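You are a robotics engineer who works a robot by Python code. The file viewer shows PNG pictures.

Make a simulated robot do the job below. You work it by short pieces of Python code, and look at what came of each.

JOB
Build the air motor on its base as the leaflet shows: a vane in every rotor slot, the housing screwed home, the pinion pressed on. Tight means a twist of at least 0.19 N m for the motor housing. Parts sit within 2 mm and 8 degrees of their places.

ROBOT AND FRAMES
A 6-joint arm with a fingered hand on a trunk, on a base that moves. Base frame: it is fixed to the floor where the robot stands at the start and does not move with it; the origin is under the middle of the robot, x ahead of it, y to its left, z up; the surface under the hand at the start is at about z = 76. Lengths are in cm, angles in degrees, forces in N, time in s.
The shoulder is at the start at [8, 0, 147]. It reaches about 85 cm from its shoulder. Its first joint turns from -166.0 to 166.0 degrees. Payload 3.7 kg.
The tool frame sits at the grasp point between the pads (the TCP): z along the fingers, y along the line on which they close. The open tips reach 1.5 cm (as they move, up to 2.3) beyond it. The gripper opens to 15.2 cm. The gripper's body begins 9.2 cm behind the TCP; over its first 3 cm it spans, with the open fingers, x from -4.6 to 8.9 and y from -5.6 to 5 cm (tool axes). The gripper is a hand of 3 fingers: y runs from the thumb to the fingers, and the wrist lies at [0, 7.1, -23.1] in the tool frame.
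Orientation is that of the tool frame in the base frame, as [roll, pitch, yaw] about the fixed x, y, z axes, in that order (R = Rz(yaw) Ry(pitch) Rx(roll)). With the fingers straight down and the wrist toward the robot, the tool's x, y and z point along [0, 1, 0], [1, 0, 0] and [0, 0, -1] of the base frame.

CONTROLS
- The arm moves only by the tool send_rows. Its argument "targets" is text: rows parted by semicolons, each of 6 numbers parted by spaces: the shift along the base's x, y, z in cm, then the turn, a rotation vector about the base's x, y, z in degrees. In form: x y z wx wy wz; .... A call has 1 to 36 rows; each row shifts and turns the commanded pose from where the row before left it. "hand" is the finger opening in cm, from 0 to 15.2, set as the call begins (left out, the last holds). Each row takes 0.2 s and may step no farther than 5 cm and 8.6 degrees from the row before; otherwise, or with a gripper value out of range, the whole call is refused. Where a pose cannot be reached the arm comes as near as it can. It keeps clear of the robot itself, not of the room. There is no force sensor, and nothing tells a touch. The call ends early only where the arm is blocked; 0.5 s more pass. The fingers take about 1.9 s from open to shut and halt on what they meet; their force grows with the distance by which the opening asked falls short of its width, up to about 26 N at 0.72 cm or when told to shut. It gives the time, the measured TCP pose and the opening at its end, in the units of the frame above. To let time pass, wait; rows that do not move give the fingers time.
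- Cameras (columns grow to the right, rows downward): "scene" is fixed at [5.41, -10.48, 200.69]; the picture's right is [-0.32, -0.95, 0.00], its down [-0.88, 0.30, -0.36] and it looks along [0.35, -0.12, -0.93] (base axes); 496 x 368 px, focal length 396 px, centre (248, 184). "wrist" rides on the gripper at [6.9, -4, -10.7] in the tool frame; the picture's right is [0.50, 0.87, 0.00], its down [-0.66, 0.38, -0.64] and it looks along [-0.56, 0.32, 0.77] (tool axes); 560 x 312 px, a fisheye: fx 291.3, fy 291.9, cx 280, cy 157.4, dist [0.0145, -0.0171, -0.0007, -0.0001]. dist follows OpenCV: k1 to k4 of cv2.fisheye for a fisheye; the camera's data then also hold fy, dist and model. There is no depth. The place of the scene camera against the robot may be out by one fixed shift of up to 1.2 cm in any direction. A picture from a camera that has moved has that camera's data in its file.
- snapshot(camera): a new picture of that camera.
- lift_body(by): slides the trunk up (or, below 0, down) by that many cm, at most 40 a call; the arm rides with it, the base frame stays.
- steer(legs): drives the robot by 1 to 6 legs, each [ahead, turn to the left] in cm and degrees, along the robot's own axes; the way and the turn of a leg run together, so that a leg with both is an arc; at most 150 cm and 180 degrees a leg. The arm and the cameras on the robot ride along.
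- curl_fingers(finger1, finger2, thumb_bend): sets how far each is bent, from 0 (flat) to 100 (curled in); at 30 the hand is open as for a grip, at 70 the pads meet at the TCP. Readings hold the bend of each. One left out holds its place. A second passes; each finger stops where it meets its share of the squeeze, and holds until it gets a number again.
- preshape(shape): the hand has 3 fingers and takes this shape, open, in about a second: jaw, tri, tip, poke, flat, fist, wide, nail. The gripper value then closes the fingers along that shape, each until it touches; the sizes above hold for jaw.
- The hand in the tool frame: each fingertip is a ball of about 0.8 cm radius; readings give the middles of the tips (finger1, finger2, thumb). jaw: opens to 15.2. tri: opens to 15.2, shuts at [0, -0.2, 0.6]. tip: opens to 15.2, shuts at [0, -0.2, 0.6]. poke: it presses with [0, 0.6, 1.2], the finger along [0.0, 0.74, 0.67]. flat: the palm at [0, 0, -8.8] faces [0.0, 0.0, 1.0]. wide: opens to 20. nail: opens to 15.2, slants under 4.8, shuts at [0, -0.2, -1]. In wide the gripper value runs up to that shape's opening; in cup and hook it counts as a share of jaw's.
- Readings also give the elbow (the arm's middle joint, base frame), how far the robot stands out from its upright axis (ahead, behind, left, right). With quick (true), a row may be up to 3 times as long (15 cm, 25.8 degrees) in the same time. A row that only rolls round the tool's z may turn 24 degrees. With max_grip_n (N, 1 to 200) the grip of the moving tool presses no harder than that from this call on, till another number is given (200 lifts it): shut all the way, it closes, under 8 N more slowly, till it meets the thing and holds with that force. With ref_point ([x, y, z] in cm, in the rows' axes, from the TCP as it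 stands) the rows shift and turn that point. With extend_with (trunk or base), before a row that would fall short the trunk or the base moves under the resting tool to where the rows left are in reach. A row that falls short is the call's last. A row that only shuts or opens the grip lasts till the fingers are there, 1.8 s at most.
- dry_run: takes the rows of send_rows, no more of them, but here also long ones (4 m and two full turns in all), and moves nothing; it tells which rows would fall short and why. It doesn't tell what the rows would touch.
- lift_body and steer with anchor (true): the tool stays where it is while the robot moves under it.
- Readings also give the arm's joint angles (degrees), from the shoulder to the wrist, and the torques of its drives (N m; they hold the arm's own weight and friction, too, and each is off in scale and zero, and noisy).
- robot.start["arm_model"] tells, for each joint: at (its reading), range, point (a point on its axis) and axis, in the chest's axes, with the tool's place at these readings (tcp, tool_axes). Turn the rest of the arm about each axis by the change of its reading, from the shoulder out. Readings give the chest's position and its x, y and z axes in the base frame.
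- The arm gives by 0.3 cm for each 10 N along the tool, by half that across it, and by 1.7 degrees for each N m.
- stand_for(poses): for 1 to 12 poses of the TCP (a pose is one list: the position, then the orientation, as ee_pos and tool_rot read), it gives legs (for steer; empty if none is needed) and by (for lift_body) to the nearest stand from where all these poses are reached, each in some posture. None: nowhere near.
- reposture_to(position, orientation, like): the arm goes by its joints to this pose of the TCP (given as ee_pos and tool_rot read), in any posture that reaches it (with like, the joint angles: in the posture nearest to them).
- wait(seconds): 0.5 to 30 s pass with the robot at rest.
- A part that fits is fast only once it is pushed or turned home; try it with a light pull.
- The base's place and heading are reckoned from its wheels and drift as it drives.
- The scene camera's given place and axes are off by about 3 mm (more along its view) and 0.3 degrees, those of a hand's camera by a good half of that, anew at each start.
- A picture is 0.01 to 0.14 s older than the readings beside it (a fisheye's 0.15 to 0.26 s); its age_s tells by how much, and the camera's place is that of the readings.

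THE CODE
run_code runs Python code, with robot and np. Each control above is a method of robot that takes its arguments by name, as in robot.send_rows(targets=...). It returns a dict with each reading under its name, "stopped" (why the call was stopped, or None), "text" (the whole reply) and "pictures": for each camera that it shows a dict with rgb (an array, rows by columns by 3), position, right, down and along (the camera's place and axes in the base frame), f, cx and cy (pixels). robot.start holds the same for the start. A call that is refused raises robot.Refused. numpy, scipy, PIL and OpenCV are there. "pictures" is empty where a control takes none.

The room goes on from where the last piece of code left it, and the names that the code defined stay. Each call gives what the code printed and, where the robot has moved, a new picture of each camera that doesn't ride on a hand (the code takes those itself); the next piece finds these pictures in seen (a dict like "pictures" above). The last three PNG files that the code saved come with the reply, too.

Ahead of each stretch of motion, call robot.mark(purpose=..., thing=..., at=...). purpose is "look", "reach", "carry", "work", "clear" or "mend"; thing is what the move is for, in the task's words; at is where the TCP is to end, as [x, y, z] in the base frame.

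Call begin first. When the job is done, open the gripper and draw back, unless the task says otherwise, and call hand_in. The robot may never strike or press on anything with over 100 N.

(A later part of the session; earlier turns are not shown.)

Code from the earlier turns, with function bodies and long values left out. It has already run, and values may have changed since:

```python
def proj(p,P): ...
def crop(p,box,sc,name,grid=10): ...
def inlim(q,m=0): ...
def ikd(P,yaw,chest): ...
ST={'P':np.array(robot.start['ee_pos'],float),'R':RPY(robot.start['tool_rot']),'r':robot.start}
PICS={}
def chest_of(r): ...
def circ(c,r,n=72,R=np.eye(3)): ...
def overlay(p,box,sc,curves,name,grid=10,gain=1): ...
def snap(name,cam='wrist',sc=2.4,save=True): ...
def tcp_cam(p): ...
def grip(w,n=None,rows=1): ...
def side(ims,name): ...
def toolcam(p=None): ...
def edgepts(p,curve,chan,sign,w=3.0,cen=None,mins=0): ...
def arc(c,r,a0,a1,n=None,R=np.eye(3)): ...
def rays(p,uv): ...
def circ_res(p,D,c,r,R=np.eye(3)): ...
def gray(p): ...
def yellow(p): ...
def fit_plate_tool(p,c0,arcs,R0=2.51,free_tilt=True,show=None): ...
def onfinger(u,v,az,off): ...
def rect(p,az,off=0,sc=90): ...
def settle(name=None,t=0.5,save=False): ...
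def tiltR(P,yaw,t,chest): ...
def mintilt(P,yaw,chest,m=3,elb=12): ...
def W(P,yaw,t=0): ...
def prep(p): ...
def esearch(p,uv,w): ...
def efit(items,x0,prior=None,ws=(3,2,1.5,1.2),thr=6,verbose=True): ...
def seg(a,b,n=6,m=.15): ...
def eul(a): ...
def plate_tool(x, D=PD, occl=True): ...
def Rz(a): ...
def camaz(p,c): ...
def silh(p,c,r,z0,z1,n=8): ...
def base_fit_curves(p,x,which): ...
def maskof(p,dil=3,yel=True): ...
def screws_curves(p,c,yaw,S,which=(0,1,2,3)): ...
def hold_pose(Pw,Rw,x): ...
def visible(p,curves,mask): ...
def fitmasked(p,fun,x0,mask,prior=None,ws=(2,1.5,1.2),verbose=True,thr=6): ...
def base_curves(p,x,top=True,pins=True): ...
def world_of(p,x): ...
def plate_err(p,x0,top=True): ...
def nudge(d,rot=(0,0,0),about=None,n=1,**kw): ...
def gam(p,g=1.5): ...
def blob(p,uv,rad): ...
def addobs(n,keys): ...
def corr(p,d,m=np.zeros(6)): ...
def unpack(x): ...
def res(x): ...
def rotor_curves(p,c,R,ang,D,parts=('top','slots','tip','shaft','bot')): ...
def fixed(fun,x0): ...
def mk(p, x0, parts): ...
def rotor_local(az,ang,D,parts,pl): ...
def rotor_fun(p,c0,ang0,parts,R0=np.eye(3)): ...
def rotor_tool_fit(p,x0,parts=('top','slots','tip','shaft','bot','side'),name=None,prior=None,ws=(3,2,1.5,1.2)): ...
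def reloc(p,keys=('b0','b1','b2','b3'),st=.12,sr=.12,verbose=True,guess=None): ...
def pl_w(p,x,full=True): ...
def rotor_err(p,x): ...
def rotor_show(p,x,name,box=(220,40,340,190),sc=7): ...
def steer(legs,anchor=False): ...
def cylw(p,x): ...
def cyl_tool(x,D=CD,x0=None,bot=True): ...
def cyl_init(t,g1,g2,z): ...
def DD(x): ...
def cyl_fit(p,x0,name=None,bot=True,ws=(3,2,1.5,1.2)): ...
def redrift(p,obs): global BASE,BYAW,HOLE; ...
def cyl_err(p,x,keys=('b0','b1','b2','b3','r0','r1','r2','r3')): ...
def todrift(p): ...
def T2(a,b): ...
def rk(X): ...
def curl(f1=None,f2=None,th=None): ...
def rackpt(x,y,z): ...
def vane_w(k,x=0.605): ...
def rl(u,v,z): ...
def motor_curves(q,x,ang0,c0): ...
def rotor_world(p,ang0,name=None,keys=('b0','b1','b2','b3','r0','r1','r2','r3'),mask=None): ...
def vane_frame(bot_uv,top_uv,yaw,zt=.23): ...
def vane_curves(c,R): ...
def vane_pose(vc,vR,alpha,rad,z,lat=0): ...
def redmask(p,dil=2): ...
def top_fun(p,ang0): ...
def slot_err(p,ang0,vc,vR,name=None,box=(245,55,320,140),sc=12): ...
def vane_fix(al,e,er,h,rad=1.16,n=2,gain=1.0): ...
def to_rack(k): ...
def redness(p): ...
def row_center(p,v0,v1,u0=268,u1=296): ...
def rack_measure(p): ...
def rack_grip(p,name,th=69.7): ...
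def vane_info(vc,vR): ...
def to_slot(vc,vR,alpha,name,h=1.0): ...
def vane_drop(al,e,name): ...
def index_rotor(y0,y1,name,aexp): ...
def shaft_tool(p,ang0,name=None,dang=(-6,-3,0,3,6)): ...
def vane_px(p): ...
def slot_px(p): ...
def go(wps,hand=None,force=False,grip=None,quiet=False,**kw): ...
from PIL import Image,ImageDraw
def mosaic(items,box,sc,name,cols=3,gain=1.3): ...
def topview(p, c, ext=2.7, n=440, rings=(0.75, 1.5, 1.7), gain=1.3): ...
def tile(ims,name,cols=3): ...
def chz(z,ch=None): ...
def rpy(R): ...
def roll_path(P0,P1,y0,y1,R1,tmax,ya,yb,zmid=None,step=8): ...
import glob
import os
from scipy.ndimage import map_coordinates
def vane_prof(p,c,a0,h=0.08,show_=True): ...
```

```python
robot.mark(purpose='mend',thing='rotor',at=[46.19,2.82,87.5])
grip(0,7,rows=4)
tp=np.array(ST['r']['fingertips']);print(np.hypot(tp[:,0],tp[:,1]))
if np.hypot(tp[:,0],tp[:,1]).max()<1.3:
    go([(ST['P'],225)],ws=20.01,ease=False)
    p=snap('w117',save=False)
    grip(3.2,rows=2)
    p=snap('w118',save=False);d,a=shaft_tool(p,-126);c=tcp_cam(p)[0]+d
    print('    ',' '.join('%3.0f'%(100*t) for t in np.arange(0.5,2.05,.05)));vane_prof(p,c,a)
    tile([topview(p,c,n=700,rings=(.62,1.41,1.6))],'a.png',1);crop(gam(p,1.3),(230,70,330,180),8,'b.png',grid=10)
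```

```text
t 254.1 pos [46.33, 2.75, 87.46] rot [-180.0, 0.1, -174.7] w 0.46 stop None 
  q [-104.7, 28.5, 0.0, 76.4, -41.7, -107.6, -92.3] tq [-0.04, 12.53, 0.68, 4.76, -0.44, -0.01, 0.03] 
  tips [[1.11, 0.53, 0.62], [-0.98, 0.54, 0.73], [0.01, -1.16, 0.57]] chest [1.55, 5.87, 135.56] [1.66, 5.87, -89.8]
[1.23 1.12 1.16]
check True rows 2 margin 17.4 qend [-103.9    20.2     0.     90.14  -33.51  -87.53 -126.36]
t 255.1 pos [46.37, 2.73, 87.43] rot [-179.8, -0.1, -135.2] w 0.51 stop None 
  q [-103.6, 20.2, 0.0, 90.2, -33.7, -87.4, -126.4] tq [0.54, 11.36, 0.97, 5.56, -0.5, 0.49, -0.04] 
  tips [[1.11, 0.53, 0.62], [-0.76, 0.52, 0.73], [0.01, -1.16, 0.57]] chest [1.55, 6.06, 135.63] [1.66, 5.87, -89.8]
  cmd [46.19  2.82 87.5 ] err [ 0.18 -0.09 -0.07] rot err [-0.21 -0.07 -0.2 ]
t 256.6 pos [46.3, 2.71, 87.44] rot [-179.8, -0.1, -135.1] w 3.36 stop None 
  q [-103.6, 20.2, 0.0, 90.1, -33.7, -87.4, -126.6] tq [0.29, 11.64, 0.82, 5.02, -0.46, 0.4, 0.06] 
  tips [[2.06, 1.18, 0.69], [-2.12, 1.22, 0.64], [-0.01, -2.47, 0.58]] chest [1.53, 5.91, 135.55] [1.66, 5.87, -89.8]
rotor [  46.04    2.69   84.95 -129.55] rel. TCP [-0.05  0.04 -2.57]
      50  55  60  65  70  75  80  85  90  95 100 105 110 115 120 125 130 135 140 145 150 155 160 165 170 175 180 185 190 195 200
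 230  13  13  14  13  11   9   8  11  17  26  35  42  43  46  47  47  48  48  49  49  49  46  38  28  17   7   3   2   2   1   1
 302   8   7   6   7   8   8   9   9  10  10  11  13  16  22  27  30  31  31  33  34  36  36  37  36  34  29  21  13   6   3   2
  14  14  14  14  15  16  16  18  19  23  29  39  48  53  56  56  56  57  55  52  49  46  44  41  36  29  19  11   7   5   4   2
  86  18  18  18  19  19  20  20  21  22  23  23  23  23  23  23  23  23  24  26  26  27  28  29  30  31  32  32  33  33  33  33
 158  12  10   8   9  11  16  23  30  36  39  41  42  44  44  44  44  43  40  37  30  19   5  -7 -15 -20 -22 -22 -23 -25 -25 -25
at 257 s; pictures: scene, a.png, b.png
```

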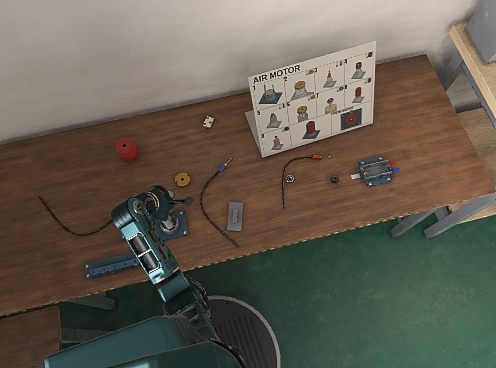

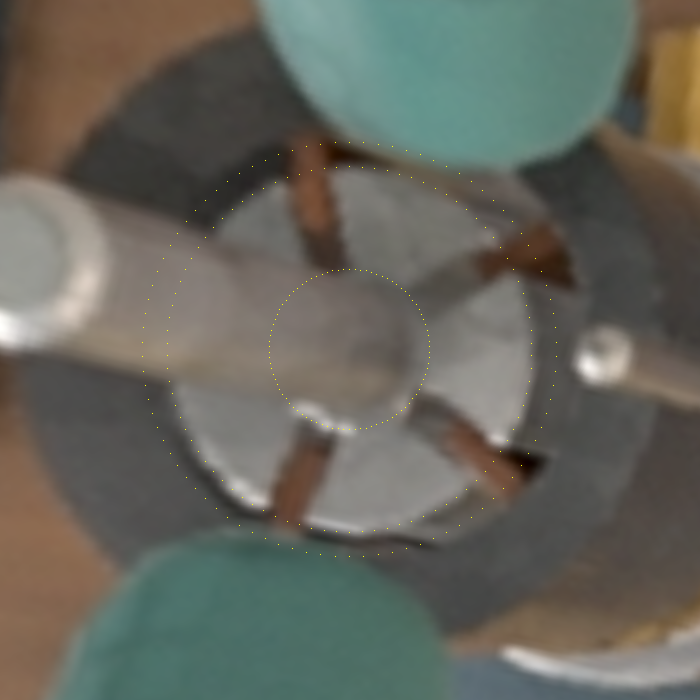

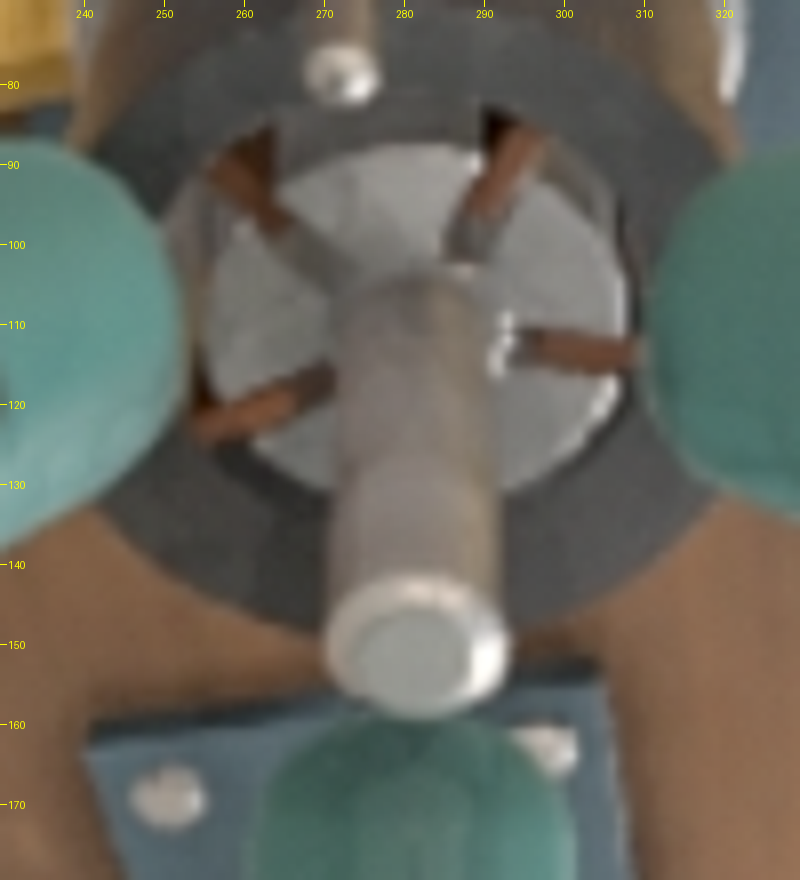

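```python
def u(a): return np.array([np.cos(np.radians(a)),np.sin(np.radians(a)),0])
CC=ST['P']+d;print(CC);A0=a
robot.mark(purpose='mend',thing='vane',at=(CC+[-.85,.35,1.6]).tolist())
curl(54,48,None)
def tip_w(i,r=None):
    r=ST['r'] if r is None else r
    return ST['R']@np.array(r['fingertips'][i])
tg=CC+1.62*u(A0+72)+[0,0,.8+.25]-tip_w(2);print(tg)
go([(tg,225)],vs=.5,quiet=True)
p=settle('w119')
P_,R_=tcp_cam(p);tipc=P_+R_@np.array(p['r']['fingertips'][2])
d,a=shaft_tool(p,A0);c=P_+d;e=Rz(-(a+72))@(tipc-c);print('thumb rel. slot',e)
overlay(p,(230,70,330,180),8,[tipc[None],(tipc-[0,0,.8])[None],np.array([c+u(a+72)*.62,c+u(a+72)*1.85])],'a.png',gain=1.3)
```

```text
[46.14  2.86 84.93]
t 257.9 pos [46.3, 2.71, 87.44] rot [-179.8, -0.1, -135.1] w 3.72 stop None 
  q [-103.6, 20.2, 0.0, 90.1, -33.7, -87.4, -126.6] tq [0.23, 11.54, 0.76, 5.06, -0.45, 0.39, 0.08] 
  tips [[3.18, 1.83, 0.66], [-3.21, 1.91, 0.56], [-0.01, -2.47, 0.58]] chest [1.53, 5.91, 135.55] [1.66, 5.87, -89.8]
  bend [56.0, 55.0, 61.0]
[45.25  3.23 86.56]
check True rows 4 margin 27.6 qend [-104.74   18.53    0.     90.69  -33.85  -87.04 -125.09]
  cmd [45.25  3.23 86.56] err [0.03 0.01 0.01] rot err [-0.21 -0.07 -0.1 ]
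t 259.5 pos [45.29, 3.23, 86.55] rot [-179.8, -0.2, -135.1] w 3.96 stop None 
  q [-104.7, 18.5, 0.0, 90.7, -34.1, -87.1, -125.1] tq [0.39, 11.6, 0.87, 5.26, -0.47, 0.41, 0.08] 
  tips [[3.3, 1.89, 0.57], [-4.26, 2.52, 0.59], [-0.01, -2.47, 0.58]] chest [1.53, 5.91, 135.55] [1.66, 5.87, -89.8]
  tcp by cam [45.14  3.31 86.58]
rotor [  46.06    2.77   85.01 -129.96] rel. TCP [ 0.93 -0.54 -1.57]
thumb rel. slot [1.46 0.06 1.  ]
at 260 s; pictures: scene, a.png
```

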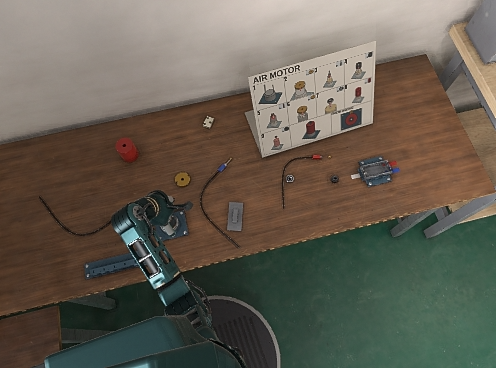

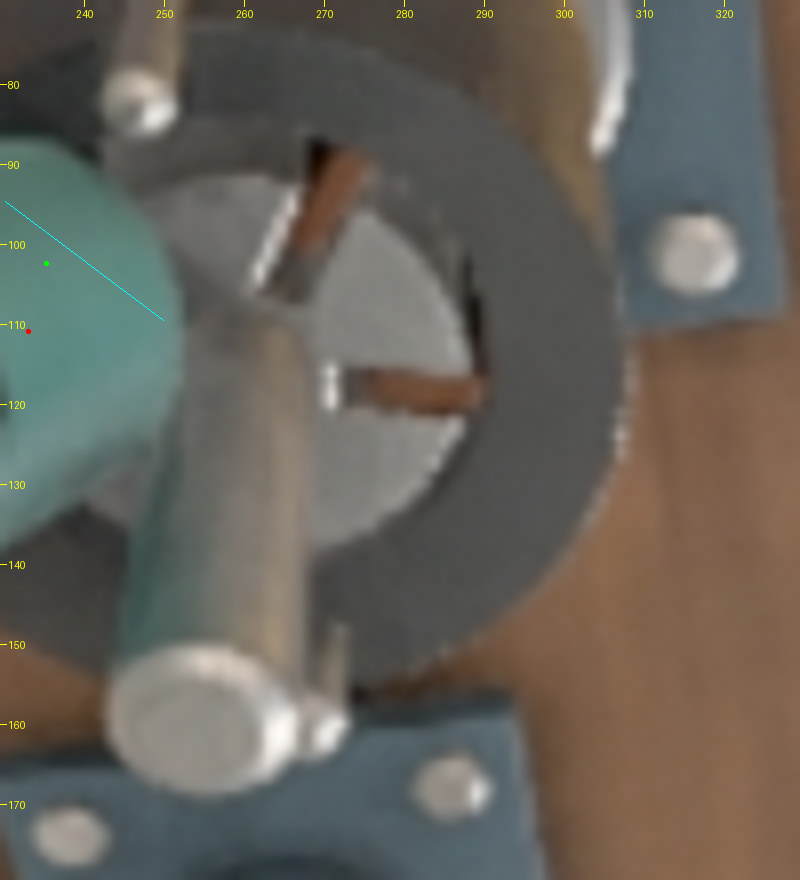

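```python
av=a+72
tq0=np.array(ST['r']['joint torques'])
nudge(Rz(av)@[.2,-.05,0]+[0,0,-.55],n=3,quiet=True)
p=settle('w120');print(np.array(p['r']['joint torques'])-tq0)
P_,R_=tcp_cam(p);tipc=P_+R_@np.array(p['r']['fingertips'][2])
d,a=shaft_tool(p,A0);c=P_+d;e=Rz(-(a+72))@(tipc-c);print('thumb rel. slot',e)
overlay(p,(200,60,320,180),7,[tipc[None],(tipc-[0,0,.8])[None],np.array([c+u(a+72)*.62,c+u(a+72)*1.85])],'a.png',gain=1.3)
```

```text
check True rows 3 margin 28.3 qend [-104.44   18.37    0.     89.73  -33.78  -85.95 -124.69]
  cmd [45.31  3.03 86.01] err [ 0.09 -0.06  0.27] rot err [-0.28 -0.14 -0.1 ]
t 260.8 pos [45.39, 2.92, 86.26] rot [-179.7, -0.1, -135.1] w 3.84 stop None 
  q [-104.3, 18.4, 0.0, 90.1, -34.0, -86.1, -125.0] tq [0.95, 9.32, 0.68, 4.37, -0.61, 0.17, -0.03] 
  tips [[3.3, 1.89, 0.57], [-4.26, 2.52, 0.59], [0.05, -2.27, 0.5]] chest [1.5, 5.95, 135.55] [1.66, 5.87, -89.8]
  tcp by cam [45.4   2.99 86.14]
[ 0.56 -2.28 -0.19 -0.89 -0.14 -0.24 -0.11]
rotor [  46.22    2.73   84.91 -129.25] rel. TCP [ 0.82 -0.26 -1.23]
thumb rel. slot [ 1.57 -0.11  0.75]
at 261 s; pictures: scene, a.png
```

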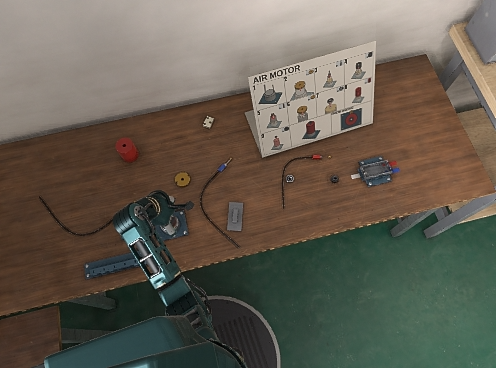

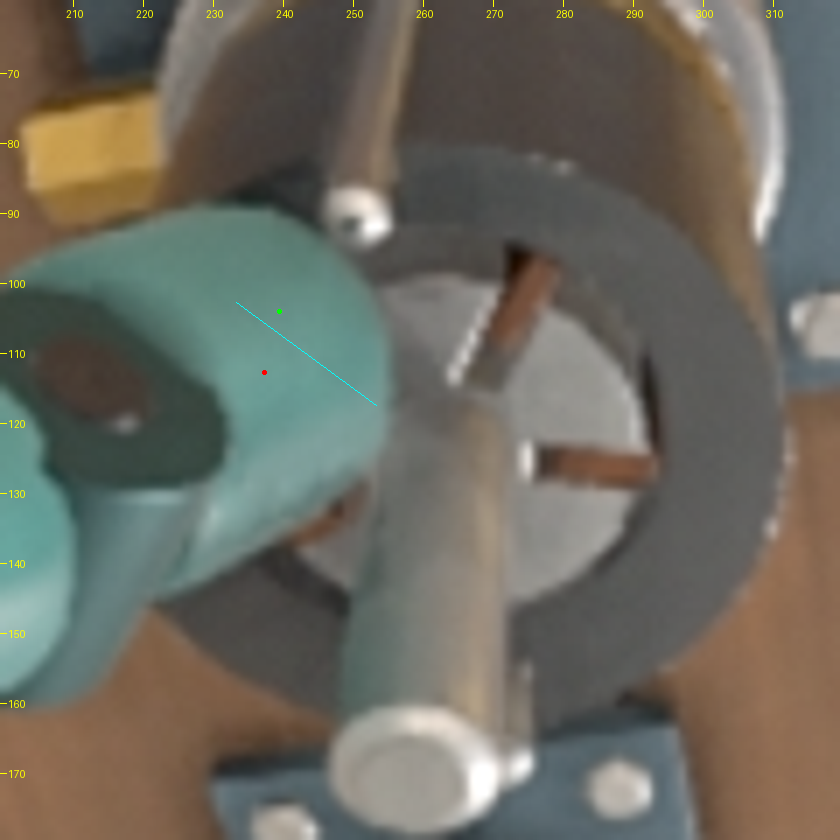

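```python
av=a+72
P0=ST['P'].copy()
go([(P0+Rz(av)@[-.1,.07,0]+[0,0,-.2],225),(P0+Rz(av)@[-.55,.1,0]+[0,0,-.2],225)],vs=.13,ease=False)
p=snap('w121',save=False);print(np.array(p['r']['joint torques'])-tq0)
P_,R_=tcp_cam(p);tipc=P_+R_@np.array(p['r']['fingertips'][2])
d,a=shaft_tool(p,A0);c=P_+d;e=Rz(-(a+72))@(tipc-c);print('thumb rel. slot',e)
overlay(p,(200,60,320,180),7,[tipc[None],(tipc-[0,0,.8])[None],np.array([c+u(a+72)*.62,c+u(a+72)*1.85])],'b.png',gain=1.3)
go([(ST['P']+[0,0,1.1],225),(CC+1.65*u(A0)+[0,0,1.3]-tip_w(0),225)],vs=.7,quiet=True)
p=settle('w122');d,a=shaft_tool(p,A0);c=tcp_cam(p)[0]+d
print('    ',' '.join('%3.0f'%(100*t) for t in np.arange(0.5,2.05,.05)));vane_prof(p,c,a)
tile([topview(p,c,n=700,rings=(.62,1.41,1.6))],'a.png',1)
```

```text
check True rows 6 margin 29.0 qend [-105.17   18.22    0.     89.52  -34.06  -86.03 -123.92]
t 262.2 pos [45.12, 3.34, 86.17] rot [-179.3, -0.2, -135.1] w 3.87 stop None 
  q [-105.1, 18.3, 0.0, 90.1, -34.8, -86.3, -124.1] tq [-0.86, 8.16, 0.66, 2.91, 0.59, 0.03, 0.2] 
  tips [[3.3, 1.89, 0.57], [-4.26, 2.52, 0.59], [0.05, -2.27, 0.5]] chest [1.43, 5.99, 135.59] [1.66, 5.87, -89.8]
  cmd [45.1   3.55 85.81] err [ 0.02 -0.21  0.36] rot err [-0.64 -0.35 -0.1 ]
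[-1.25 -3.44 -0.21 -2.35  1.06 -0.38  0.12]
rotor [  46.11    2.81   85.14 -129.41] rel. TCP [ 0.93 -0.52 -1.12]
thumb rel. slot [ 1.3  -0.06  0.65]
check True rows 8 margin 27.4 qend [-102.58   24.32    0.     81.85  -33.19  -83.35 -125.11]
  cmd [48.75  2.58 86.8 ] err [0.21 0.02 0.07] rot err [ 0.07  0.21 -0.1 ]
t 264.6 pos [48.94, 2.6, 86.87] rot [179.9, 0.0, -135.1] w 3.96 stop None 
  q [-102.5, 24.3, 0.0, 82.3, -33.1, -83.8, -125.1] tq [0.25, 12.15, 0.72, 5.42, -0.47, 0.41, 0.06] 
  tips [[3.3, 1.89, 0.57], [-4.26, 2.52, 0.59], [0.01, -2.41, 0.62]] chest [1.55, 5.95, 135.59] [1.66, 5.87, -89.8]
  tcp by cam [48.76  2.75 86.83]
rotor [  46.16    2.93   84.93 -129.84] rel. TCP [-2.61  0.18 -1.9 ]
      50  55  60  65  70  75  80  85  90  95 100 105 110 115 120 125 130 135 140 145 150 155 160 165 170 175 180 185 190 195 200
 230   7   6   5   5   2  -1  -5  -8 -11 -12 -14 -15 -16 -18 -19 -18 -18 -19 -19 -19 -19 -19 -19 -19 -19 -18 -18 -17 -15 -12 -10
 302   6   6   6   5   5   5   5   5   6   6   7   9  15  23  31  38  41  42  43  42  41  40  40  42  43  42  38  26  15   7   3
  14   9   9   9  10  11  13  16  22  31  40  48  51  52  53  51  51  51  51  53  53  54  52  45  35  22  12   6   3   2   3   3
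  86  12  14  13  13  13  14  14  13  13  13  13  12  13  13  13  15  15  15  15  15  16  17  18  20  21  21  22  23  23  22  22
 158   4  -1  -6 -11 -15 -16 -18 -18 -19 -19 -20 -20 -19 -19 -19 -19 -19 -19 -19 -20 -20 -19 -19 -20 -20 -19 -21 -21 -20 -19 -19
at 265 s; pictures: scene, b.png, a.png
```

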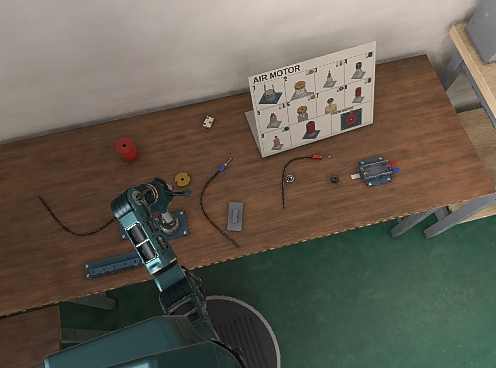

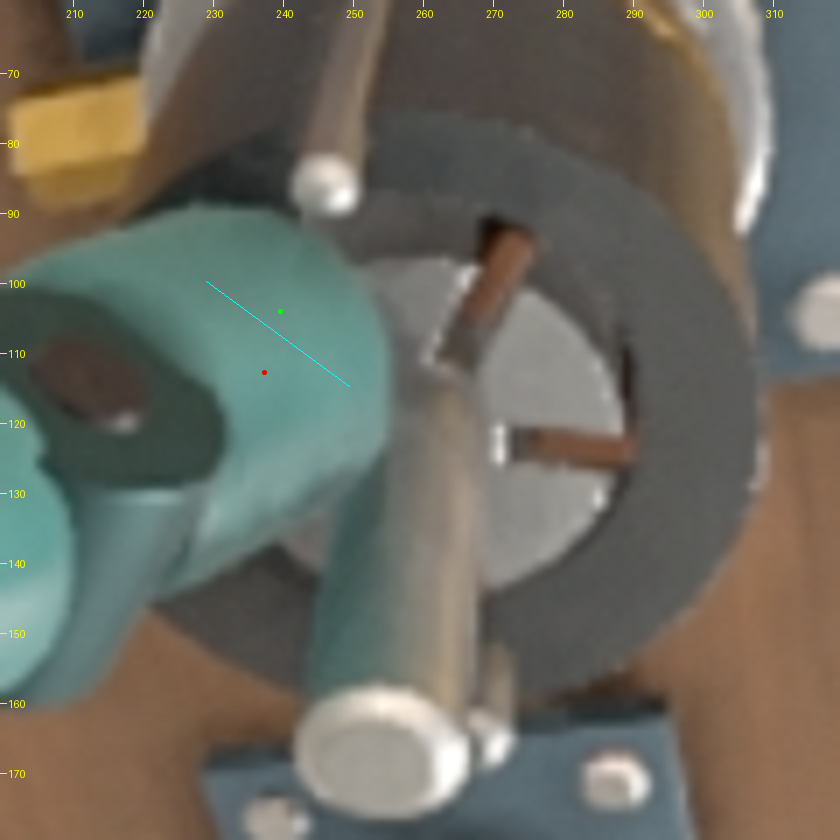

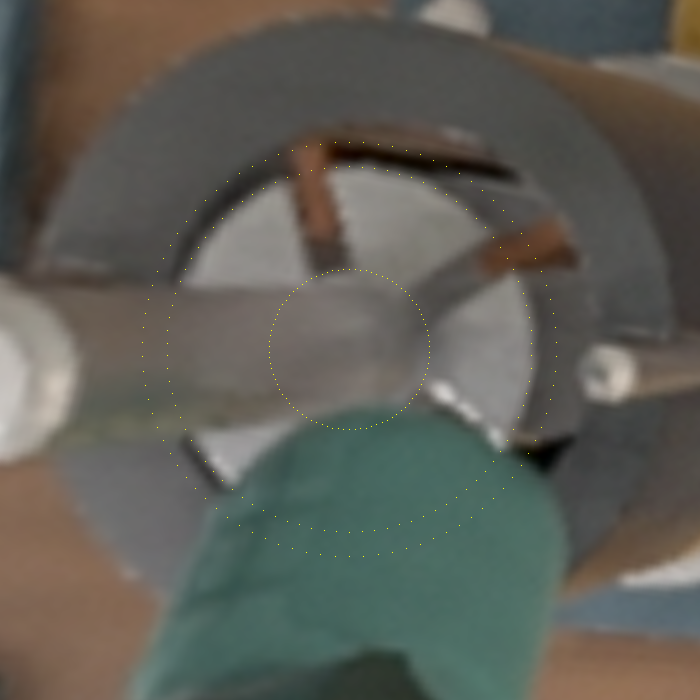

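```python
P_,R_=tcp_cam(p);tipc=P_+R_@np.array(p['r']['fingertips'][0])
e=Rz(-a)@(tipc-c);print('f1 rel. slot',e)
av=a;tq0=np.array(ST['r']['joint torques'])
P0=ST['P']+Rz(av)@[1.68-e[0],-e[1],0]
zc=P0[2]-(e[2]-.8)
go([(np.r_[P0[:2],zc+.15],225),(np.r_[P0[:2],zc-1.1],225)],vs=.3,ease=False,grip=200)
p=snap('w123',save=False);print(np.array(p['r']['joint torques'])-tq0)
P_,R_=tcp_cam(p);tipc=P_+R_@np.array(p['r']['fingertips'][0])
d,a=shaft_tool(p,A0);c=P_+d;e=Rz(-a)@(tipc-c);print('f1 rel. slot',e)
overlay(p,(250,60,370,180),7,[tipc[None],(tipc-[0,0,.8])[None],np.array([c+u(a)*.62,c+u(a)*1.85])],'a.png',gain=1.3)
```

```text
f1 rel. slot [ 1.58 -0.06  1.33]
check True rows 6 margin 32.0 qend [-102.52   23.7     0.     79.3   -33.42  -80.68 -123.41]
t 266.0 pos [48.76, 2.4, 86.39] rot [179.9, -0.7, -135.2] w 3.96 stop None 
  q [-102.3, 24.8, 0.0, 79.9, -33.4, -82.6, -124.6] tq [1.58, 4.96, 0.94, -0.17, 0.5, 0.76, 0.5] 
  tips [[3.3, 1.89, 0.57], [-4.26, 2.52, 0.59], [0.01, -2.41, 0.62]] chest [1.16, 6.02, 135.54] [1.66, 5.87, -89.8]
  cmd [48.74  2.47 85.17] err [ 0.02 -0.07  1.22] rot err [-0.42  0.57 -0.2 ]
[ 1.33 -7.19  0.22 -5.59  0.97  0.35  0.44]
rotor [  46.06    2.79   84.87 -129.98] rel. TCP [-2.58  0.36 -1.38]
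f1 rel. slot [1.74 0.02 0.84]
at 266 s; pictures: scene, a.png
```

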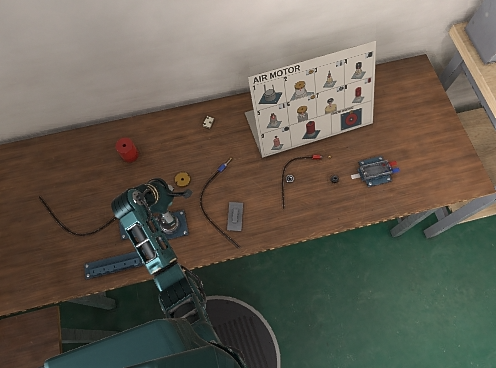

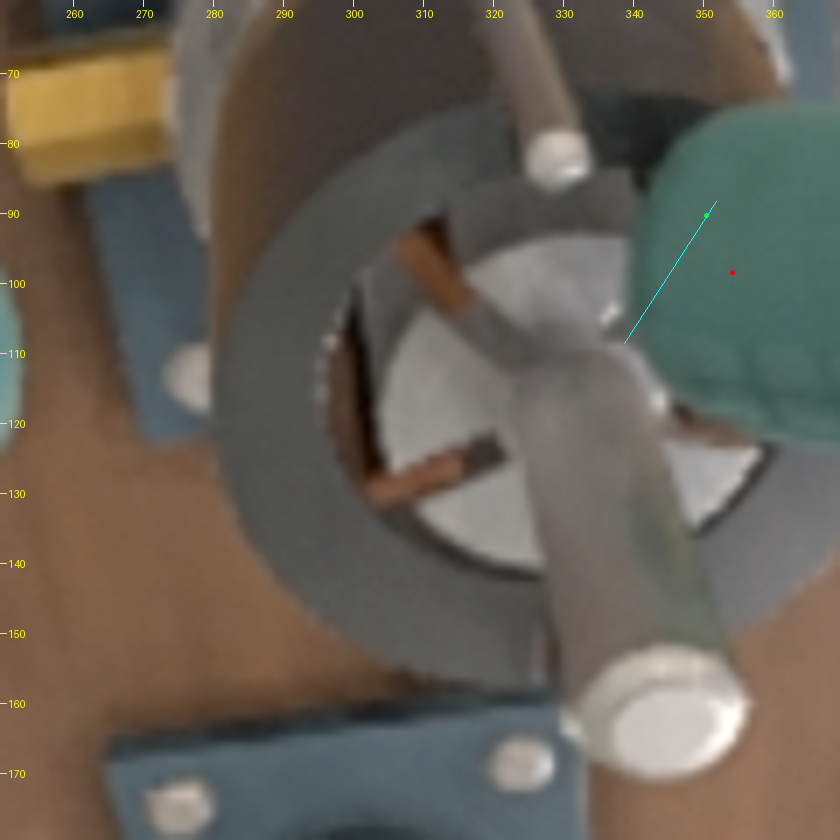

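```python
P0=ST['P'].copy()
go([(P0+Rz(av)@[-1.05,0,0],225)],vs=.18,ease=False)
p=snap('w124',save=False);print(np.array(p['r']['joint torques'])-tq0)
P_,R_=tcp_cam(p);tipc=P_+R_@np.array(p['r']['fingertips'][0])
d,a=shaft_tool(p,A0);c=P_+d;e=Rz(-a)@(tipc-c);print('f1 rel. slot',e)
overlay(p,(250,60,370,180),7,[tipc[None],(tipc-[0,0,.8])[None],np.array([c+u(a)*.62,c+u(a)*1.85])],'b.png',gain=1.3)
go([(ST['P']+[0,0,1.8]+Rz(av)@[.45,0,0],225),(CC+[0,0,2.6],225)],vs=.8,quiet=True)
p=settle('w125');d,a=shaft_tool(p,A0);c=tcp_cam(p)[0]+d
print('    ',' '.join('%3.0f'%(100*t) for t in np.arange(0.5,2.05,.05)));vane_prof(p,c,a)
tile([topview(p,c,n=700,rings=(.62,1.41,1.6))],'a.png',1)
```

```text
check True rows 6 margin 34.8 qend [-103.15   25.93    0.     75.7   -33.77  -79.87 -122.12]
t 267.7 pos [48.92, 2.82, 86.08] rot [179.7, -1.5, -134.8] w 4.08 stop None 
  q [-103.0, 26.2, 0.0, 77.1, -33.8, -82.5, -124.3] tq [-2.3, 8.15, 0.85, 2.27, 2.12, 2.22, 1.69] 
  tips [[3.42, 2.02, 0.4], [-4.26, 2.52, 0.59], [0.01, -2.41, 0.62]] chest [1.11, 5.79, 135.55] [1.66, 5.87, -89.8]
  cmd [49.41  3.28 85.17] err [-0.49 -0.46  0.91] rot err [-0.85  1.27  0.2 ]
[-2.55 -4.    0.13 -3.15  2.59  1.81  1.63]
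rotor [  46.09    2.95   84.94 -130.92] rel. TCP [-2.79  0.11 -1.25]
f1 rel. slot [ 1.54 -0.07  0.96]
check True rows 8 margin 27.7 qend [-103.93   20.89    0.     89.13  -33.53  -87.28 -126.16]
  cmd [46.14  2.86 87.53] err [ 0.04 -0.13  0.08] rot err [ 0.07 -0.07 -0.1 ]
t 270.3 pos [46.17, 2.71, 87.6] rot [180.0, 0.0, -135.1] w 4.0 stop None 
  q [-103.5, 20.2, 0.0, 90.4, -33.3, -87.8, -126.6] tq [0.17, 12.13, 0.86, 5.03, -0.46, 0.41, 0.07] 
  tips [[3.41, 1.89, 0.71], [-4.26, 2.52, 0.59], [0.01, -2.41, 0.62]] chest [1.49, 5.94, 135.46] [1.66, 5.87, -89.8]
  tcp by cam [45.95  2.79 87.46]
rotor [  46.07    2.79   84.87 -130.57] rel. TCP [ 0.12  0.   -2.6 ]
      50  55  60  65  70  75  80  85  90  95 100 105 110 115 120 125 130 135 140 145 150 155 160 165 170 175 180 185 190 195 200
 229  18  18  18  15  12  10   8   8  10  14  22  33  41  46  51  52  53  54  54  55  54  54  51  46  37  24  12   5   2   2   2
 301   9   9   8   7   6   6   6   5   6   8  13  22  32  40  44  45  45  45  45  45  46  46  44  42  36  27  15   7   3   2   1
  13  16  16  18  22  26  30  36  40  45  49  50  51  53  51  51  51  50  49  47  44  40  30  19  10   2  -3  -6 -10 -13 -17 -21
  85  20  20  21  22  23  23  24  25  26  26  26  26  27  27  27  28  29  29  29  30  31  32  33  35  36  37  38  39  40  40  40
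 157  16  11   9  11  14  18  25  31  37  41  44  46  48  49  50  50  49  47  45  42  36  28  18  10   5   4   3   3   3   3   3
at 270 s; pictures: scene, b.png, a.png
```

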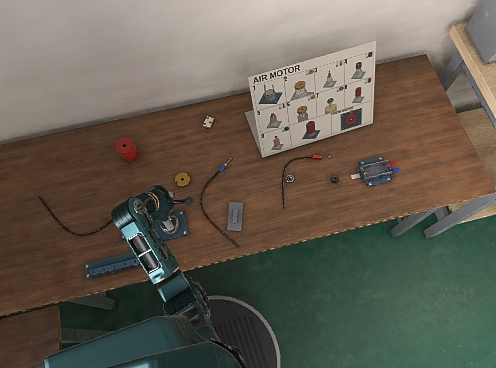

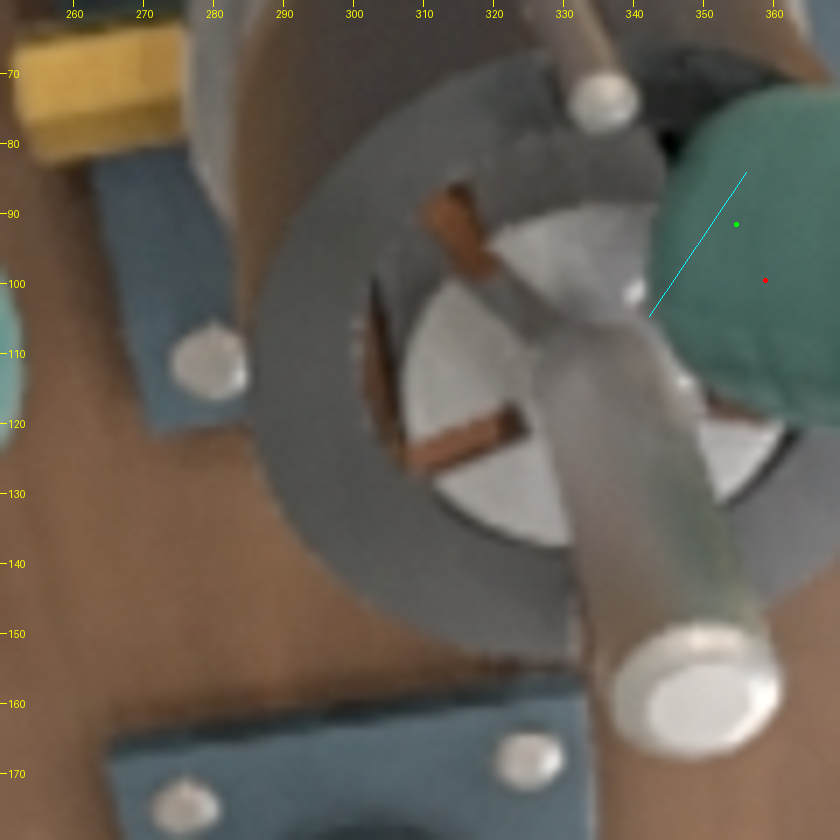

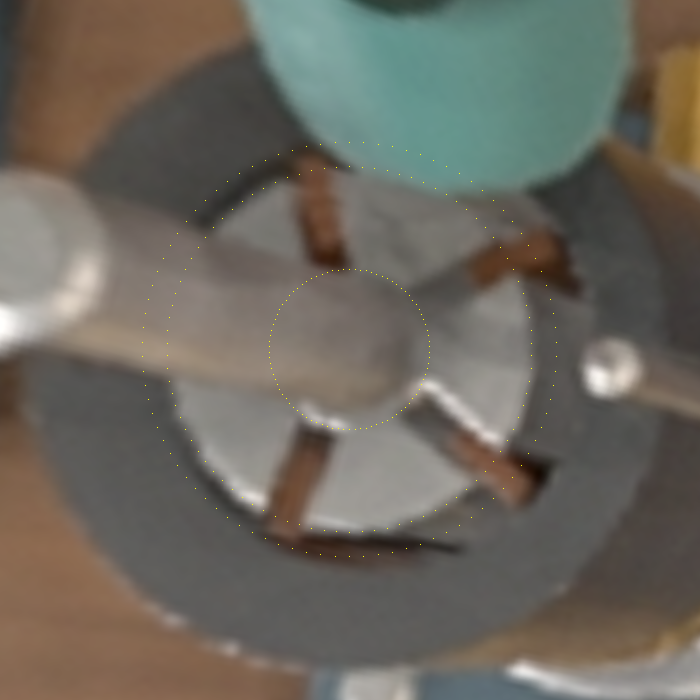

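```python
mosaic(['w41','w42','w43','w44','w45','w46'],(180,20,380,220),2,'a.png',cols=3)
```

```text
at 270 s; pictures: a.png
```

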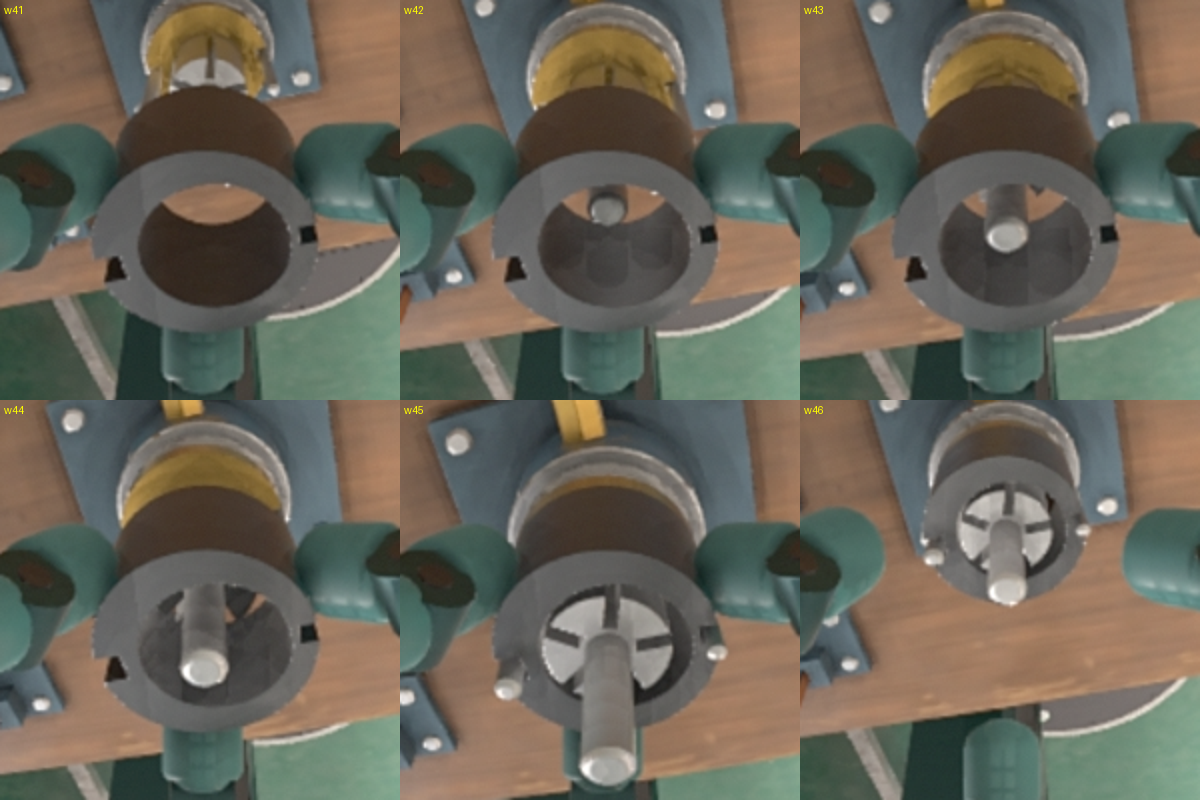

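```python
def fingers_sph(P,yaw,rad=3.05):
    S=[]
    for az in (yaw+90,yaw-30,yaw-150):
        for rr,zz,R_ in ((rad,-.55,.9),(rad+.6,.3,1.0),(rad+1.3,1.3,1.1),(rad+2,2.6,1.2),(rad+2.3,4.5,1.3)):
            S.append((np.array(P)+rr*u(az)+[0,0,zz],R_))
    return S
def obst(C):
    return {'shaft':(C[:2],.5,C[2]+3.4),'rotor':(C[:2],1.41,C[2]),'thick':((C+2.19*u(84.5))[:2],.3,C[2]+.9),'thin':((C+2.33*u(264.5))[:2],.2,C[2]+.9)}
def clear(P,yaw,C,hb=3.02):
    out={}
    for k,(c,r,zt) in obst(C).items():
        f=min(np.hypot(max(np.linalg.norm(s[:2]-c)-r,0),max(s[2]-zt,0))-R_ for s,R_ in fingers_sph(P,yaw))
        dh=np.linalg.norm(P[:2]-c)-r-2.51;dv=P[2]-hb-zt
        out[k]=(round(f,2),round(max(dh,dv) if min(dh,dv)<0 else np.hypot(dh,dv),2))
    return out
ZP=CC[2]-1.85+3.02
for nm,be,ys in (('v3',13.4,(180,190,200,255)),('v4',311,(195,205,215,230)),('v5',218,(225,235,245,255)),('v1',157.4,(180,190,200,210))):
    for y in ys:
        P=CC+3.92*u(be);P[2]=ZP;q,e_=ikd(P,y,chest_of(ST['r']));print(nm,y,clear(P,y,CC),inlim(q,2),q[5].round(),q[6].round())
```

```text
v3 180 {'shaft': (np.float64(1.3), np.float64(0.91)), 'rotor': (np.float64(0.53), np.float64(0.0)), 'thick': (np.float64(-0.3), np.float64(1.01)), 'thin': (np.float64(2.9), np.float64(2.46))} True -103.0 -81.0
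v3 190 {'shaft': (np.float64(0.69), np.float64(0.91)), 'rotor': (np.float64(0.08), np.float64(0.0)), 'thick': (np.float64(-0.43), np.float64(1.01)), 'thin': (np.float64(3.33), np.float64(2.46))} True -98.0 -90.0
v3 200 {'shaft': (np.float64(0.06), np.float64(0.91)), 'rotor': (np.float64(-0.24), np.float64(0.0)), 'thick': (np.float64(-0.34), np.float64(1.01)), 'thin': (np.float64(2.73), np.float64(2.46))} True -94.0 -99.0
v3 255 {'shaft': (np.float64(0.58), np.float64(0.91)), 'rotor': (np.float64(0.01), np.float64(0.0)), 'thick': (np.float64(2.07), np.float64(1.01)), 'thin': (np.float64(0.51), np.float64(2.46))} True -70.0 -154.0
v4 195 {'shaft': (np.float64(0.73), np.float64(0.91)), 'rotor': (np.float64(0.11), np.float64(-0.0)), 'thick': (np.float64(3.09), np.float64(2.85)), 'thin': (np.float64(-0.89), np.float64(0.16))} True -96.0 -100.0
v4 205 {'shaft': (np.float64(1.33), np.float64(0.91)), 'rotor': (np.float64(0.56), np.float64(-0.0)), 'thick': (np.float64(3.68), np.float64(2.85)), 'thin': (np.float64(-0.65), np.float64(0.16))} True -91.0 -109.0
v4 215 {'shaft': (np.float64(1.86), np.float64(0.91)), 'rotor': (np.float64(1.05), np.float64(-0.0)), 'thick': (np.float64(3.05), np.float64(2.85)), 'thin': (np.float64(-0.16), np.float64(0.16))} True -86.0 -118.0
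v4 230 {'shaft': (np.float64(1.7), np.float64(0.91)), 'rotor': (np.float64(0.9), np.float64(-0.0)), 'thick': (np.float64(2.12), np.float64(2.85)), 'thin': (np.float64(0.58), np.float64(0.16))} True -79.0 -133.0
v5 225 {'shaft': (np.float64(0.92), np.float64(0.91)), 'rotor': (np.float64(0.23), np.float64(-0.0)), 'thick': (np.float64(1.36), np.float64(2.85)), 'thin': (np.float64(1.26), np.float64(0.16))} True -87.0 -129.0
v5 235 {'shaft': (np.float64(1.49), np.float64(0.91)), 'rotor': (np.float64(0.71), np.float64(-0.0)), 'thick': (np.float64(1.89), np.float64(2.85)), 'thin': (np.float64(0.78), np.float64(0.16))} True -82.0 -138.0
v5 245 {'shaft': (np.float64(2.01), np.float64(0.91)), 'rotor': (np.float64(1.2), np.float64(-0.0)), 'thick': (np.float64(2.49), np.float64(2.85)), 'thin': (np.float64(0.29), np.float64(0.16))} True -78.0 -148.0
v5 255 {'shaft': (np.float64(1.81), np.float64(0.91)), 'rotor': (np.float64(1.0), np.float64(-0.0)), 'thick': (np.float64(3.12), np.float64(2.85)), 'thin': (np.float64(-0.21), np.float64(0.16))} True -75.0 -159.0
v1 180 {'shaft': (np.float64(1.79), np.float64(0.91)), 'rotor': (np.float64(0.98), np.float64(-0.0)), 'thick': (np.float64(0.18), np.float64(1.08)), 'thin': (np.float64(2.25), np.float64(2.41))} False -113.0 -86.0
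v1 190 {'shaft': (np.float64(2.03), np.float64(0.91)), 'rotor': (np.float64(1.22), np.float64(-0.0)), 'thick': (np.float64(0.76), np.float64(1.08)), 'thin': (np.float64(1.63), np.float64(2.41))} True -108.0 -94.0
v1 200 {'shaft': (np.float64(1.51), np.float64(0.91)), 'rotor': (np.float64(0.73), np.float64(-0.0)), 'thick': (np.float64(1.3), np.float64(1.08)), 'thin': (np.float64(1.06), np.float64(2.41))} True -103.0 -103.0
v1 210 {'shaft': (np.float64(0.94), np.float64(0.91)), 'rotor': (np.float64(0.25), np.float64(-0.0)), 'thick': (np.float64(1.83), np.float64(1.08)), 'thin': (np.float64(0.61), np.float64(2.41))} True -97.0 -111.0
at 270 s; pictures: none, as the robot has not moved
```

```python
HB=3.25
ZP=CC[2]-1.9+HB
def fclear(P,y): 
    c=clear(P,y,CC,HB);return min(v[0] for v in c.values()),min(c['thin'][1],c['thick'][1])
for nm,bs in (('v3',range(3,26,5)),('v4',(310,313)),('v5',(216,219)),('v1',range(147,170,5))):
    res=[]
    for be in bs:
        for y in range(160,271,5):
            P=CC+3.92*u(be);P[2]=ZP;q,e_=ikd(P,y,chest_of(ST['r']))
            if inlim(q,3): res.append((float(fclear(P,y)[0]),be,y))
    print(nm,sorted(res)[::-1][:8])
```

```text
v3 [(1.02, 3, 265), (0.87, 18, 160), (0.78, 23, 160), (0.78, 8, 265), (0.78, 3, 260), (0.75, 23, 165), (0.75, 13, 160), (0.64, 8, 160)]
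v4 [(0.74, 313, 235), (0.69, 310, 235), (0.63, 310, 230), (0.6, 313, 240), (0.49, 313, 230), (0.47, 310, 240), (0.39, 310, 225), (0.38, 313, 245)]
v5 [(0.74, 219, 235), (0.69, 216, 235), (0.65, 216, 230), (0.58, 219, 240), (0.51, 219, 230), (0.44, 216, 240), (0.43, 216, 225), (0.34, 219, 245)]
v1 [(1.09, 167, 200), (1.02, 162, 200), (1.02, 157, 195), (1.0, 167, 205), (0.94, 162, 195), (0.9, 152, 190), (0.8, 167, 195), (0.78, 162, 205)]
at 270 s; pictures: none, as the robot has not moved
```

```python
CC=np.array([46.19,2.86,84.93])
robot.mark(purpose='mend',thing='cylinder',at=[46.19,2.86,84.75])
go([((46.19,2.86,87.3),205)],hand=7.2,ws=5,grip=18)
go([((46.19,2.86,84.75),205)],vs=1.0,quiet=True)
p=settle('w126');d,a=shaft_tool(p,A0);c=tcp_cam(p)[0]+d
overlay(p,(200,40,360,200),6,[circ(c+[0,0,.04],2.51),circ(c,1.41)],'a.png',gain=1.4)
```

```text
check True rows 5 margin 17.6 qend [-105.01   24.19    0.     83.44  -39.69  -97.35 -108.76]
t 271.6 pos [46.21, 2.71, 87.44] rot [-179.8, 0.0, -155.0] w 7.13 stop None 
  q [-104.8, 24.0, 0.0, 83.8, -39.9, -97.4, -108.9] tq [0.95, 12.58, 0.87, 4.96, -0.47, 0.2, 0.09] 
  tips [[3.8, 2.24, 0.6], [-3.78, 2.18, 0.64], [-0.04, -4.37, 0.6]] chest [1.5, 5.95, 135.46] [1.66, 5.87, -89.8]
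  cmd [46.19  2.86 87.3 ] err [ 0.02 -0.15  0.14] rot err [-0.18 -0.08  0.  ]
check True rows 4 margin 18.3 qend [-105.     23.58    0.     78.87  -39.38  -93.35 -105.45]
  cmd [46.19  2.86 84.75] err [ 0.04 -0.02  0.11] rot err [-0.09 -0.04 -0.1 ]
t 273.2 pos [46.22, 2.84, 84.88] rot [-179.9, 0.1, -155.1] w 7.13 stop None 
  q [-104.7, 23.3, 0.0, 79.3, -39.5, -93.4, -105.5] tq [0.27, 11.67, 0.95, 5.18, -0.57, 0.19, 0.06] 
  tips [[3.8, 2.24, 0.6], [-3.78, 2.18, 0.64], [-0.04, -4.37, 0.6]] chest [1.5, 5.94, 135.46] [1.66, 5.87, -89.8]
  tcp by cam [46.06  2.72 84.77]
rotor [  46.23    2.82   84.9  -130.41] rel. TCP [0.16 0.1  0.13]
at 273 s; pictures: scene, a.png
```

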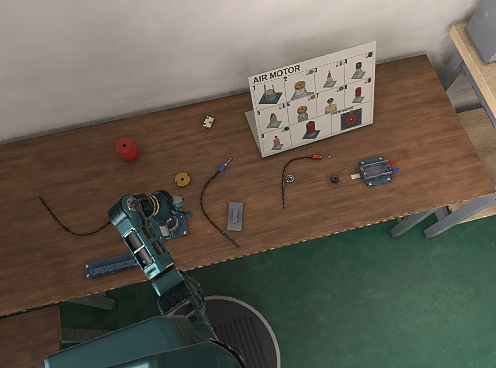

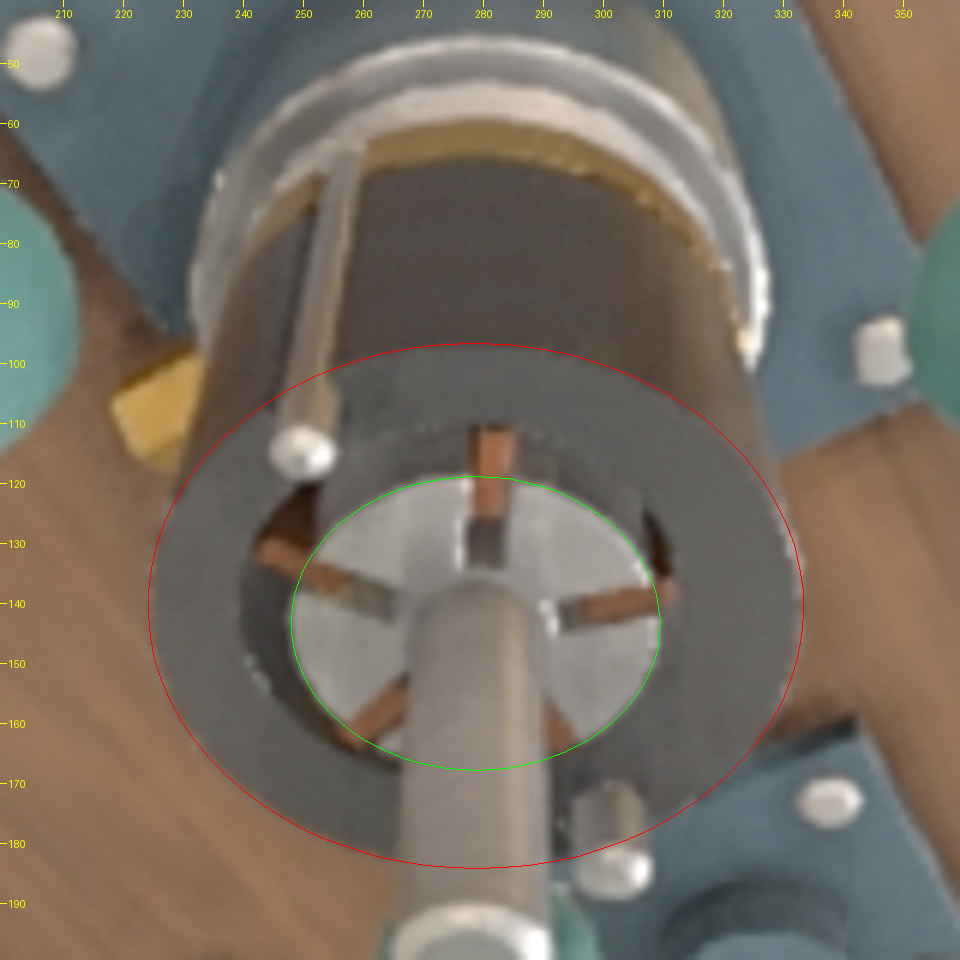

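```python
nudge([.1,.05,-.08],quiet=True)
grip(0,18,rows=3)
p=snap('w127',save=False);tq0=np.array(p['r']['joint torques'])
wa=205-84.5  # wide groove azimuth in the tool frame
x=cyl_fit(p,[0,0,-.25,0,0,wa],'a.png');XC0=x.copy();PSEAT=ST['P'].copy();SEATR=dict(p['r'])
nudge([0,0,.6],n=3)
p=snap('w128',save=False);print(np.array(p['r']['joint torques'])-tq0)
x=cyl_fit(p,x,'b.png')
```

```text
check True rows 1 margin 21.9 qend [-105.04   23.77    0.     78.38  -39.38  -93.14 -105.23]
  cmd [46.29  2.91 84.67] err [-0.13 -0.1  -0.01] rot err [-0.05 -0.13 -0.1 ]
t 275.7 pos [46.13, 2.78, 84.61] rot [-179.9, 0.0, -155.3] w 4.46 stop None 
  q [-104.9, 23.4, 0.0, 78.9, -39.6, -93.2, -105.1] tq [-0.06, 13.0, 0.81, 5.62, -0.5, 0.34, 0.12] 
  tips [[2.57, 1.4, 0.64], [-2.65, 1.49, 0.6], [0.02, -3.09, 0.58]] chest [1.5, 5.92, 135.46] [1.66, 5.87, -89.8]
fit [0.049, -0.078, -0.548, 2.425, 2.756, 122.342] 
  sd [0.018, 0.01, 0.026, 0.384, 0.314, 0.44] rms 0.56 n 96
check True rows 3 margin 20.9 qend [-105.07   23.88    0.     79.51  -39.43  -94.12 -106.  ]
t 276.7 pos [46.2, 2.78, 85.3] rot [-180.0, -0.1, -155.3] w 4.46 stop None 
  q [-104.8, 23.6, 0.0, 79.7, -39.6, -94.1, -105.9] tq [-0.02, 15.91, 0.82, 6.91, -0.89, 0.93, 0.25] 
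  tips [[2.57, 1.4, 0.64], [-2.61, 1.51, 0.64], [0.02, -3.09, 0.58]] chest [1.48, 5.92, 135.46] [1.66, 5.87, -89.8]
  cmd [46.29  2.91 85.27] err [-0.09 -0.13  0.03] rot err [-0.04  0.09 -0.3 ]
[ 0.04  2.91  0.01  1.29 -0.39  0.59  0.13]
fit [-0.066, -0.056, -0.374, 0.678, 1.775, 120.985] 
  sd [0.013, 0.009, 0.022, 0.29, 0.234, 0.328] rms 0.55 n 130
at 277 s; pictures: scene, a.png, b.png
```

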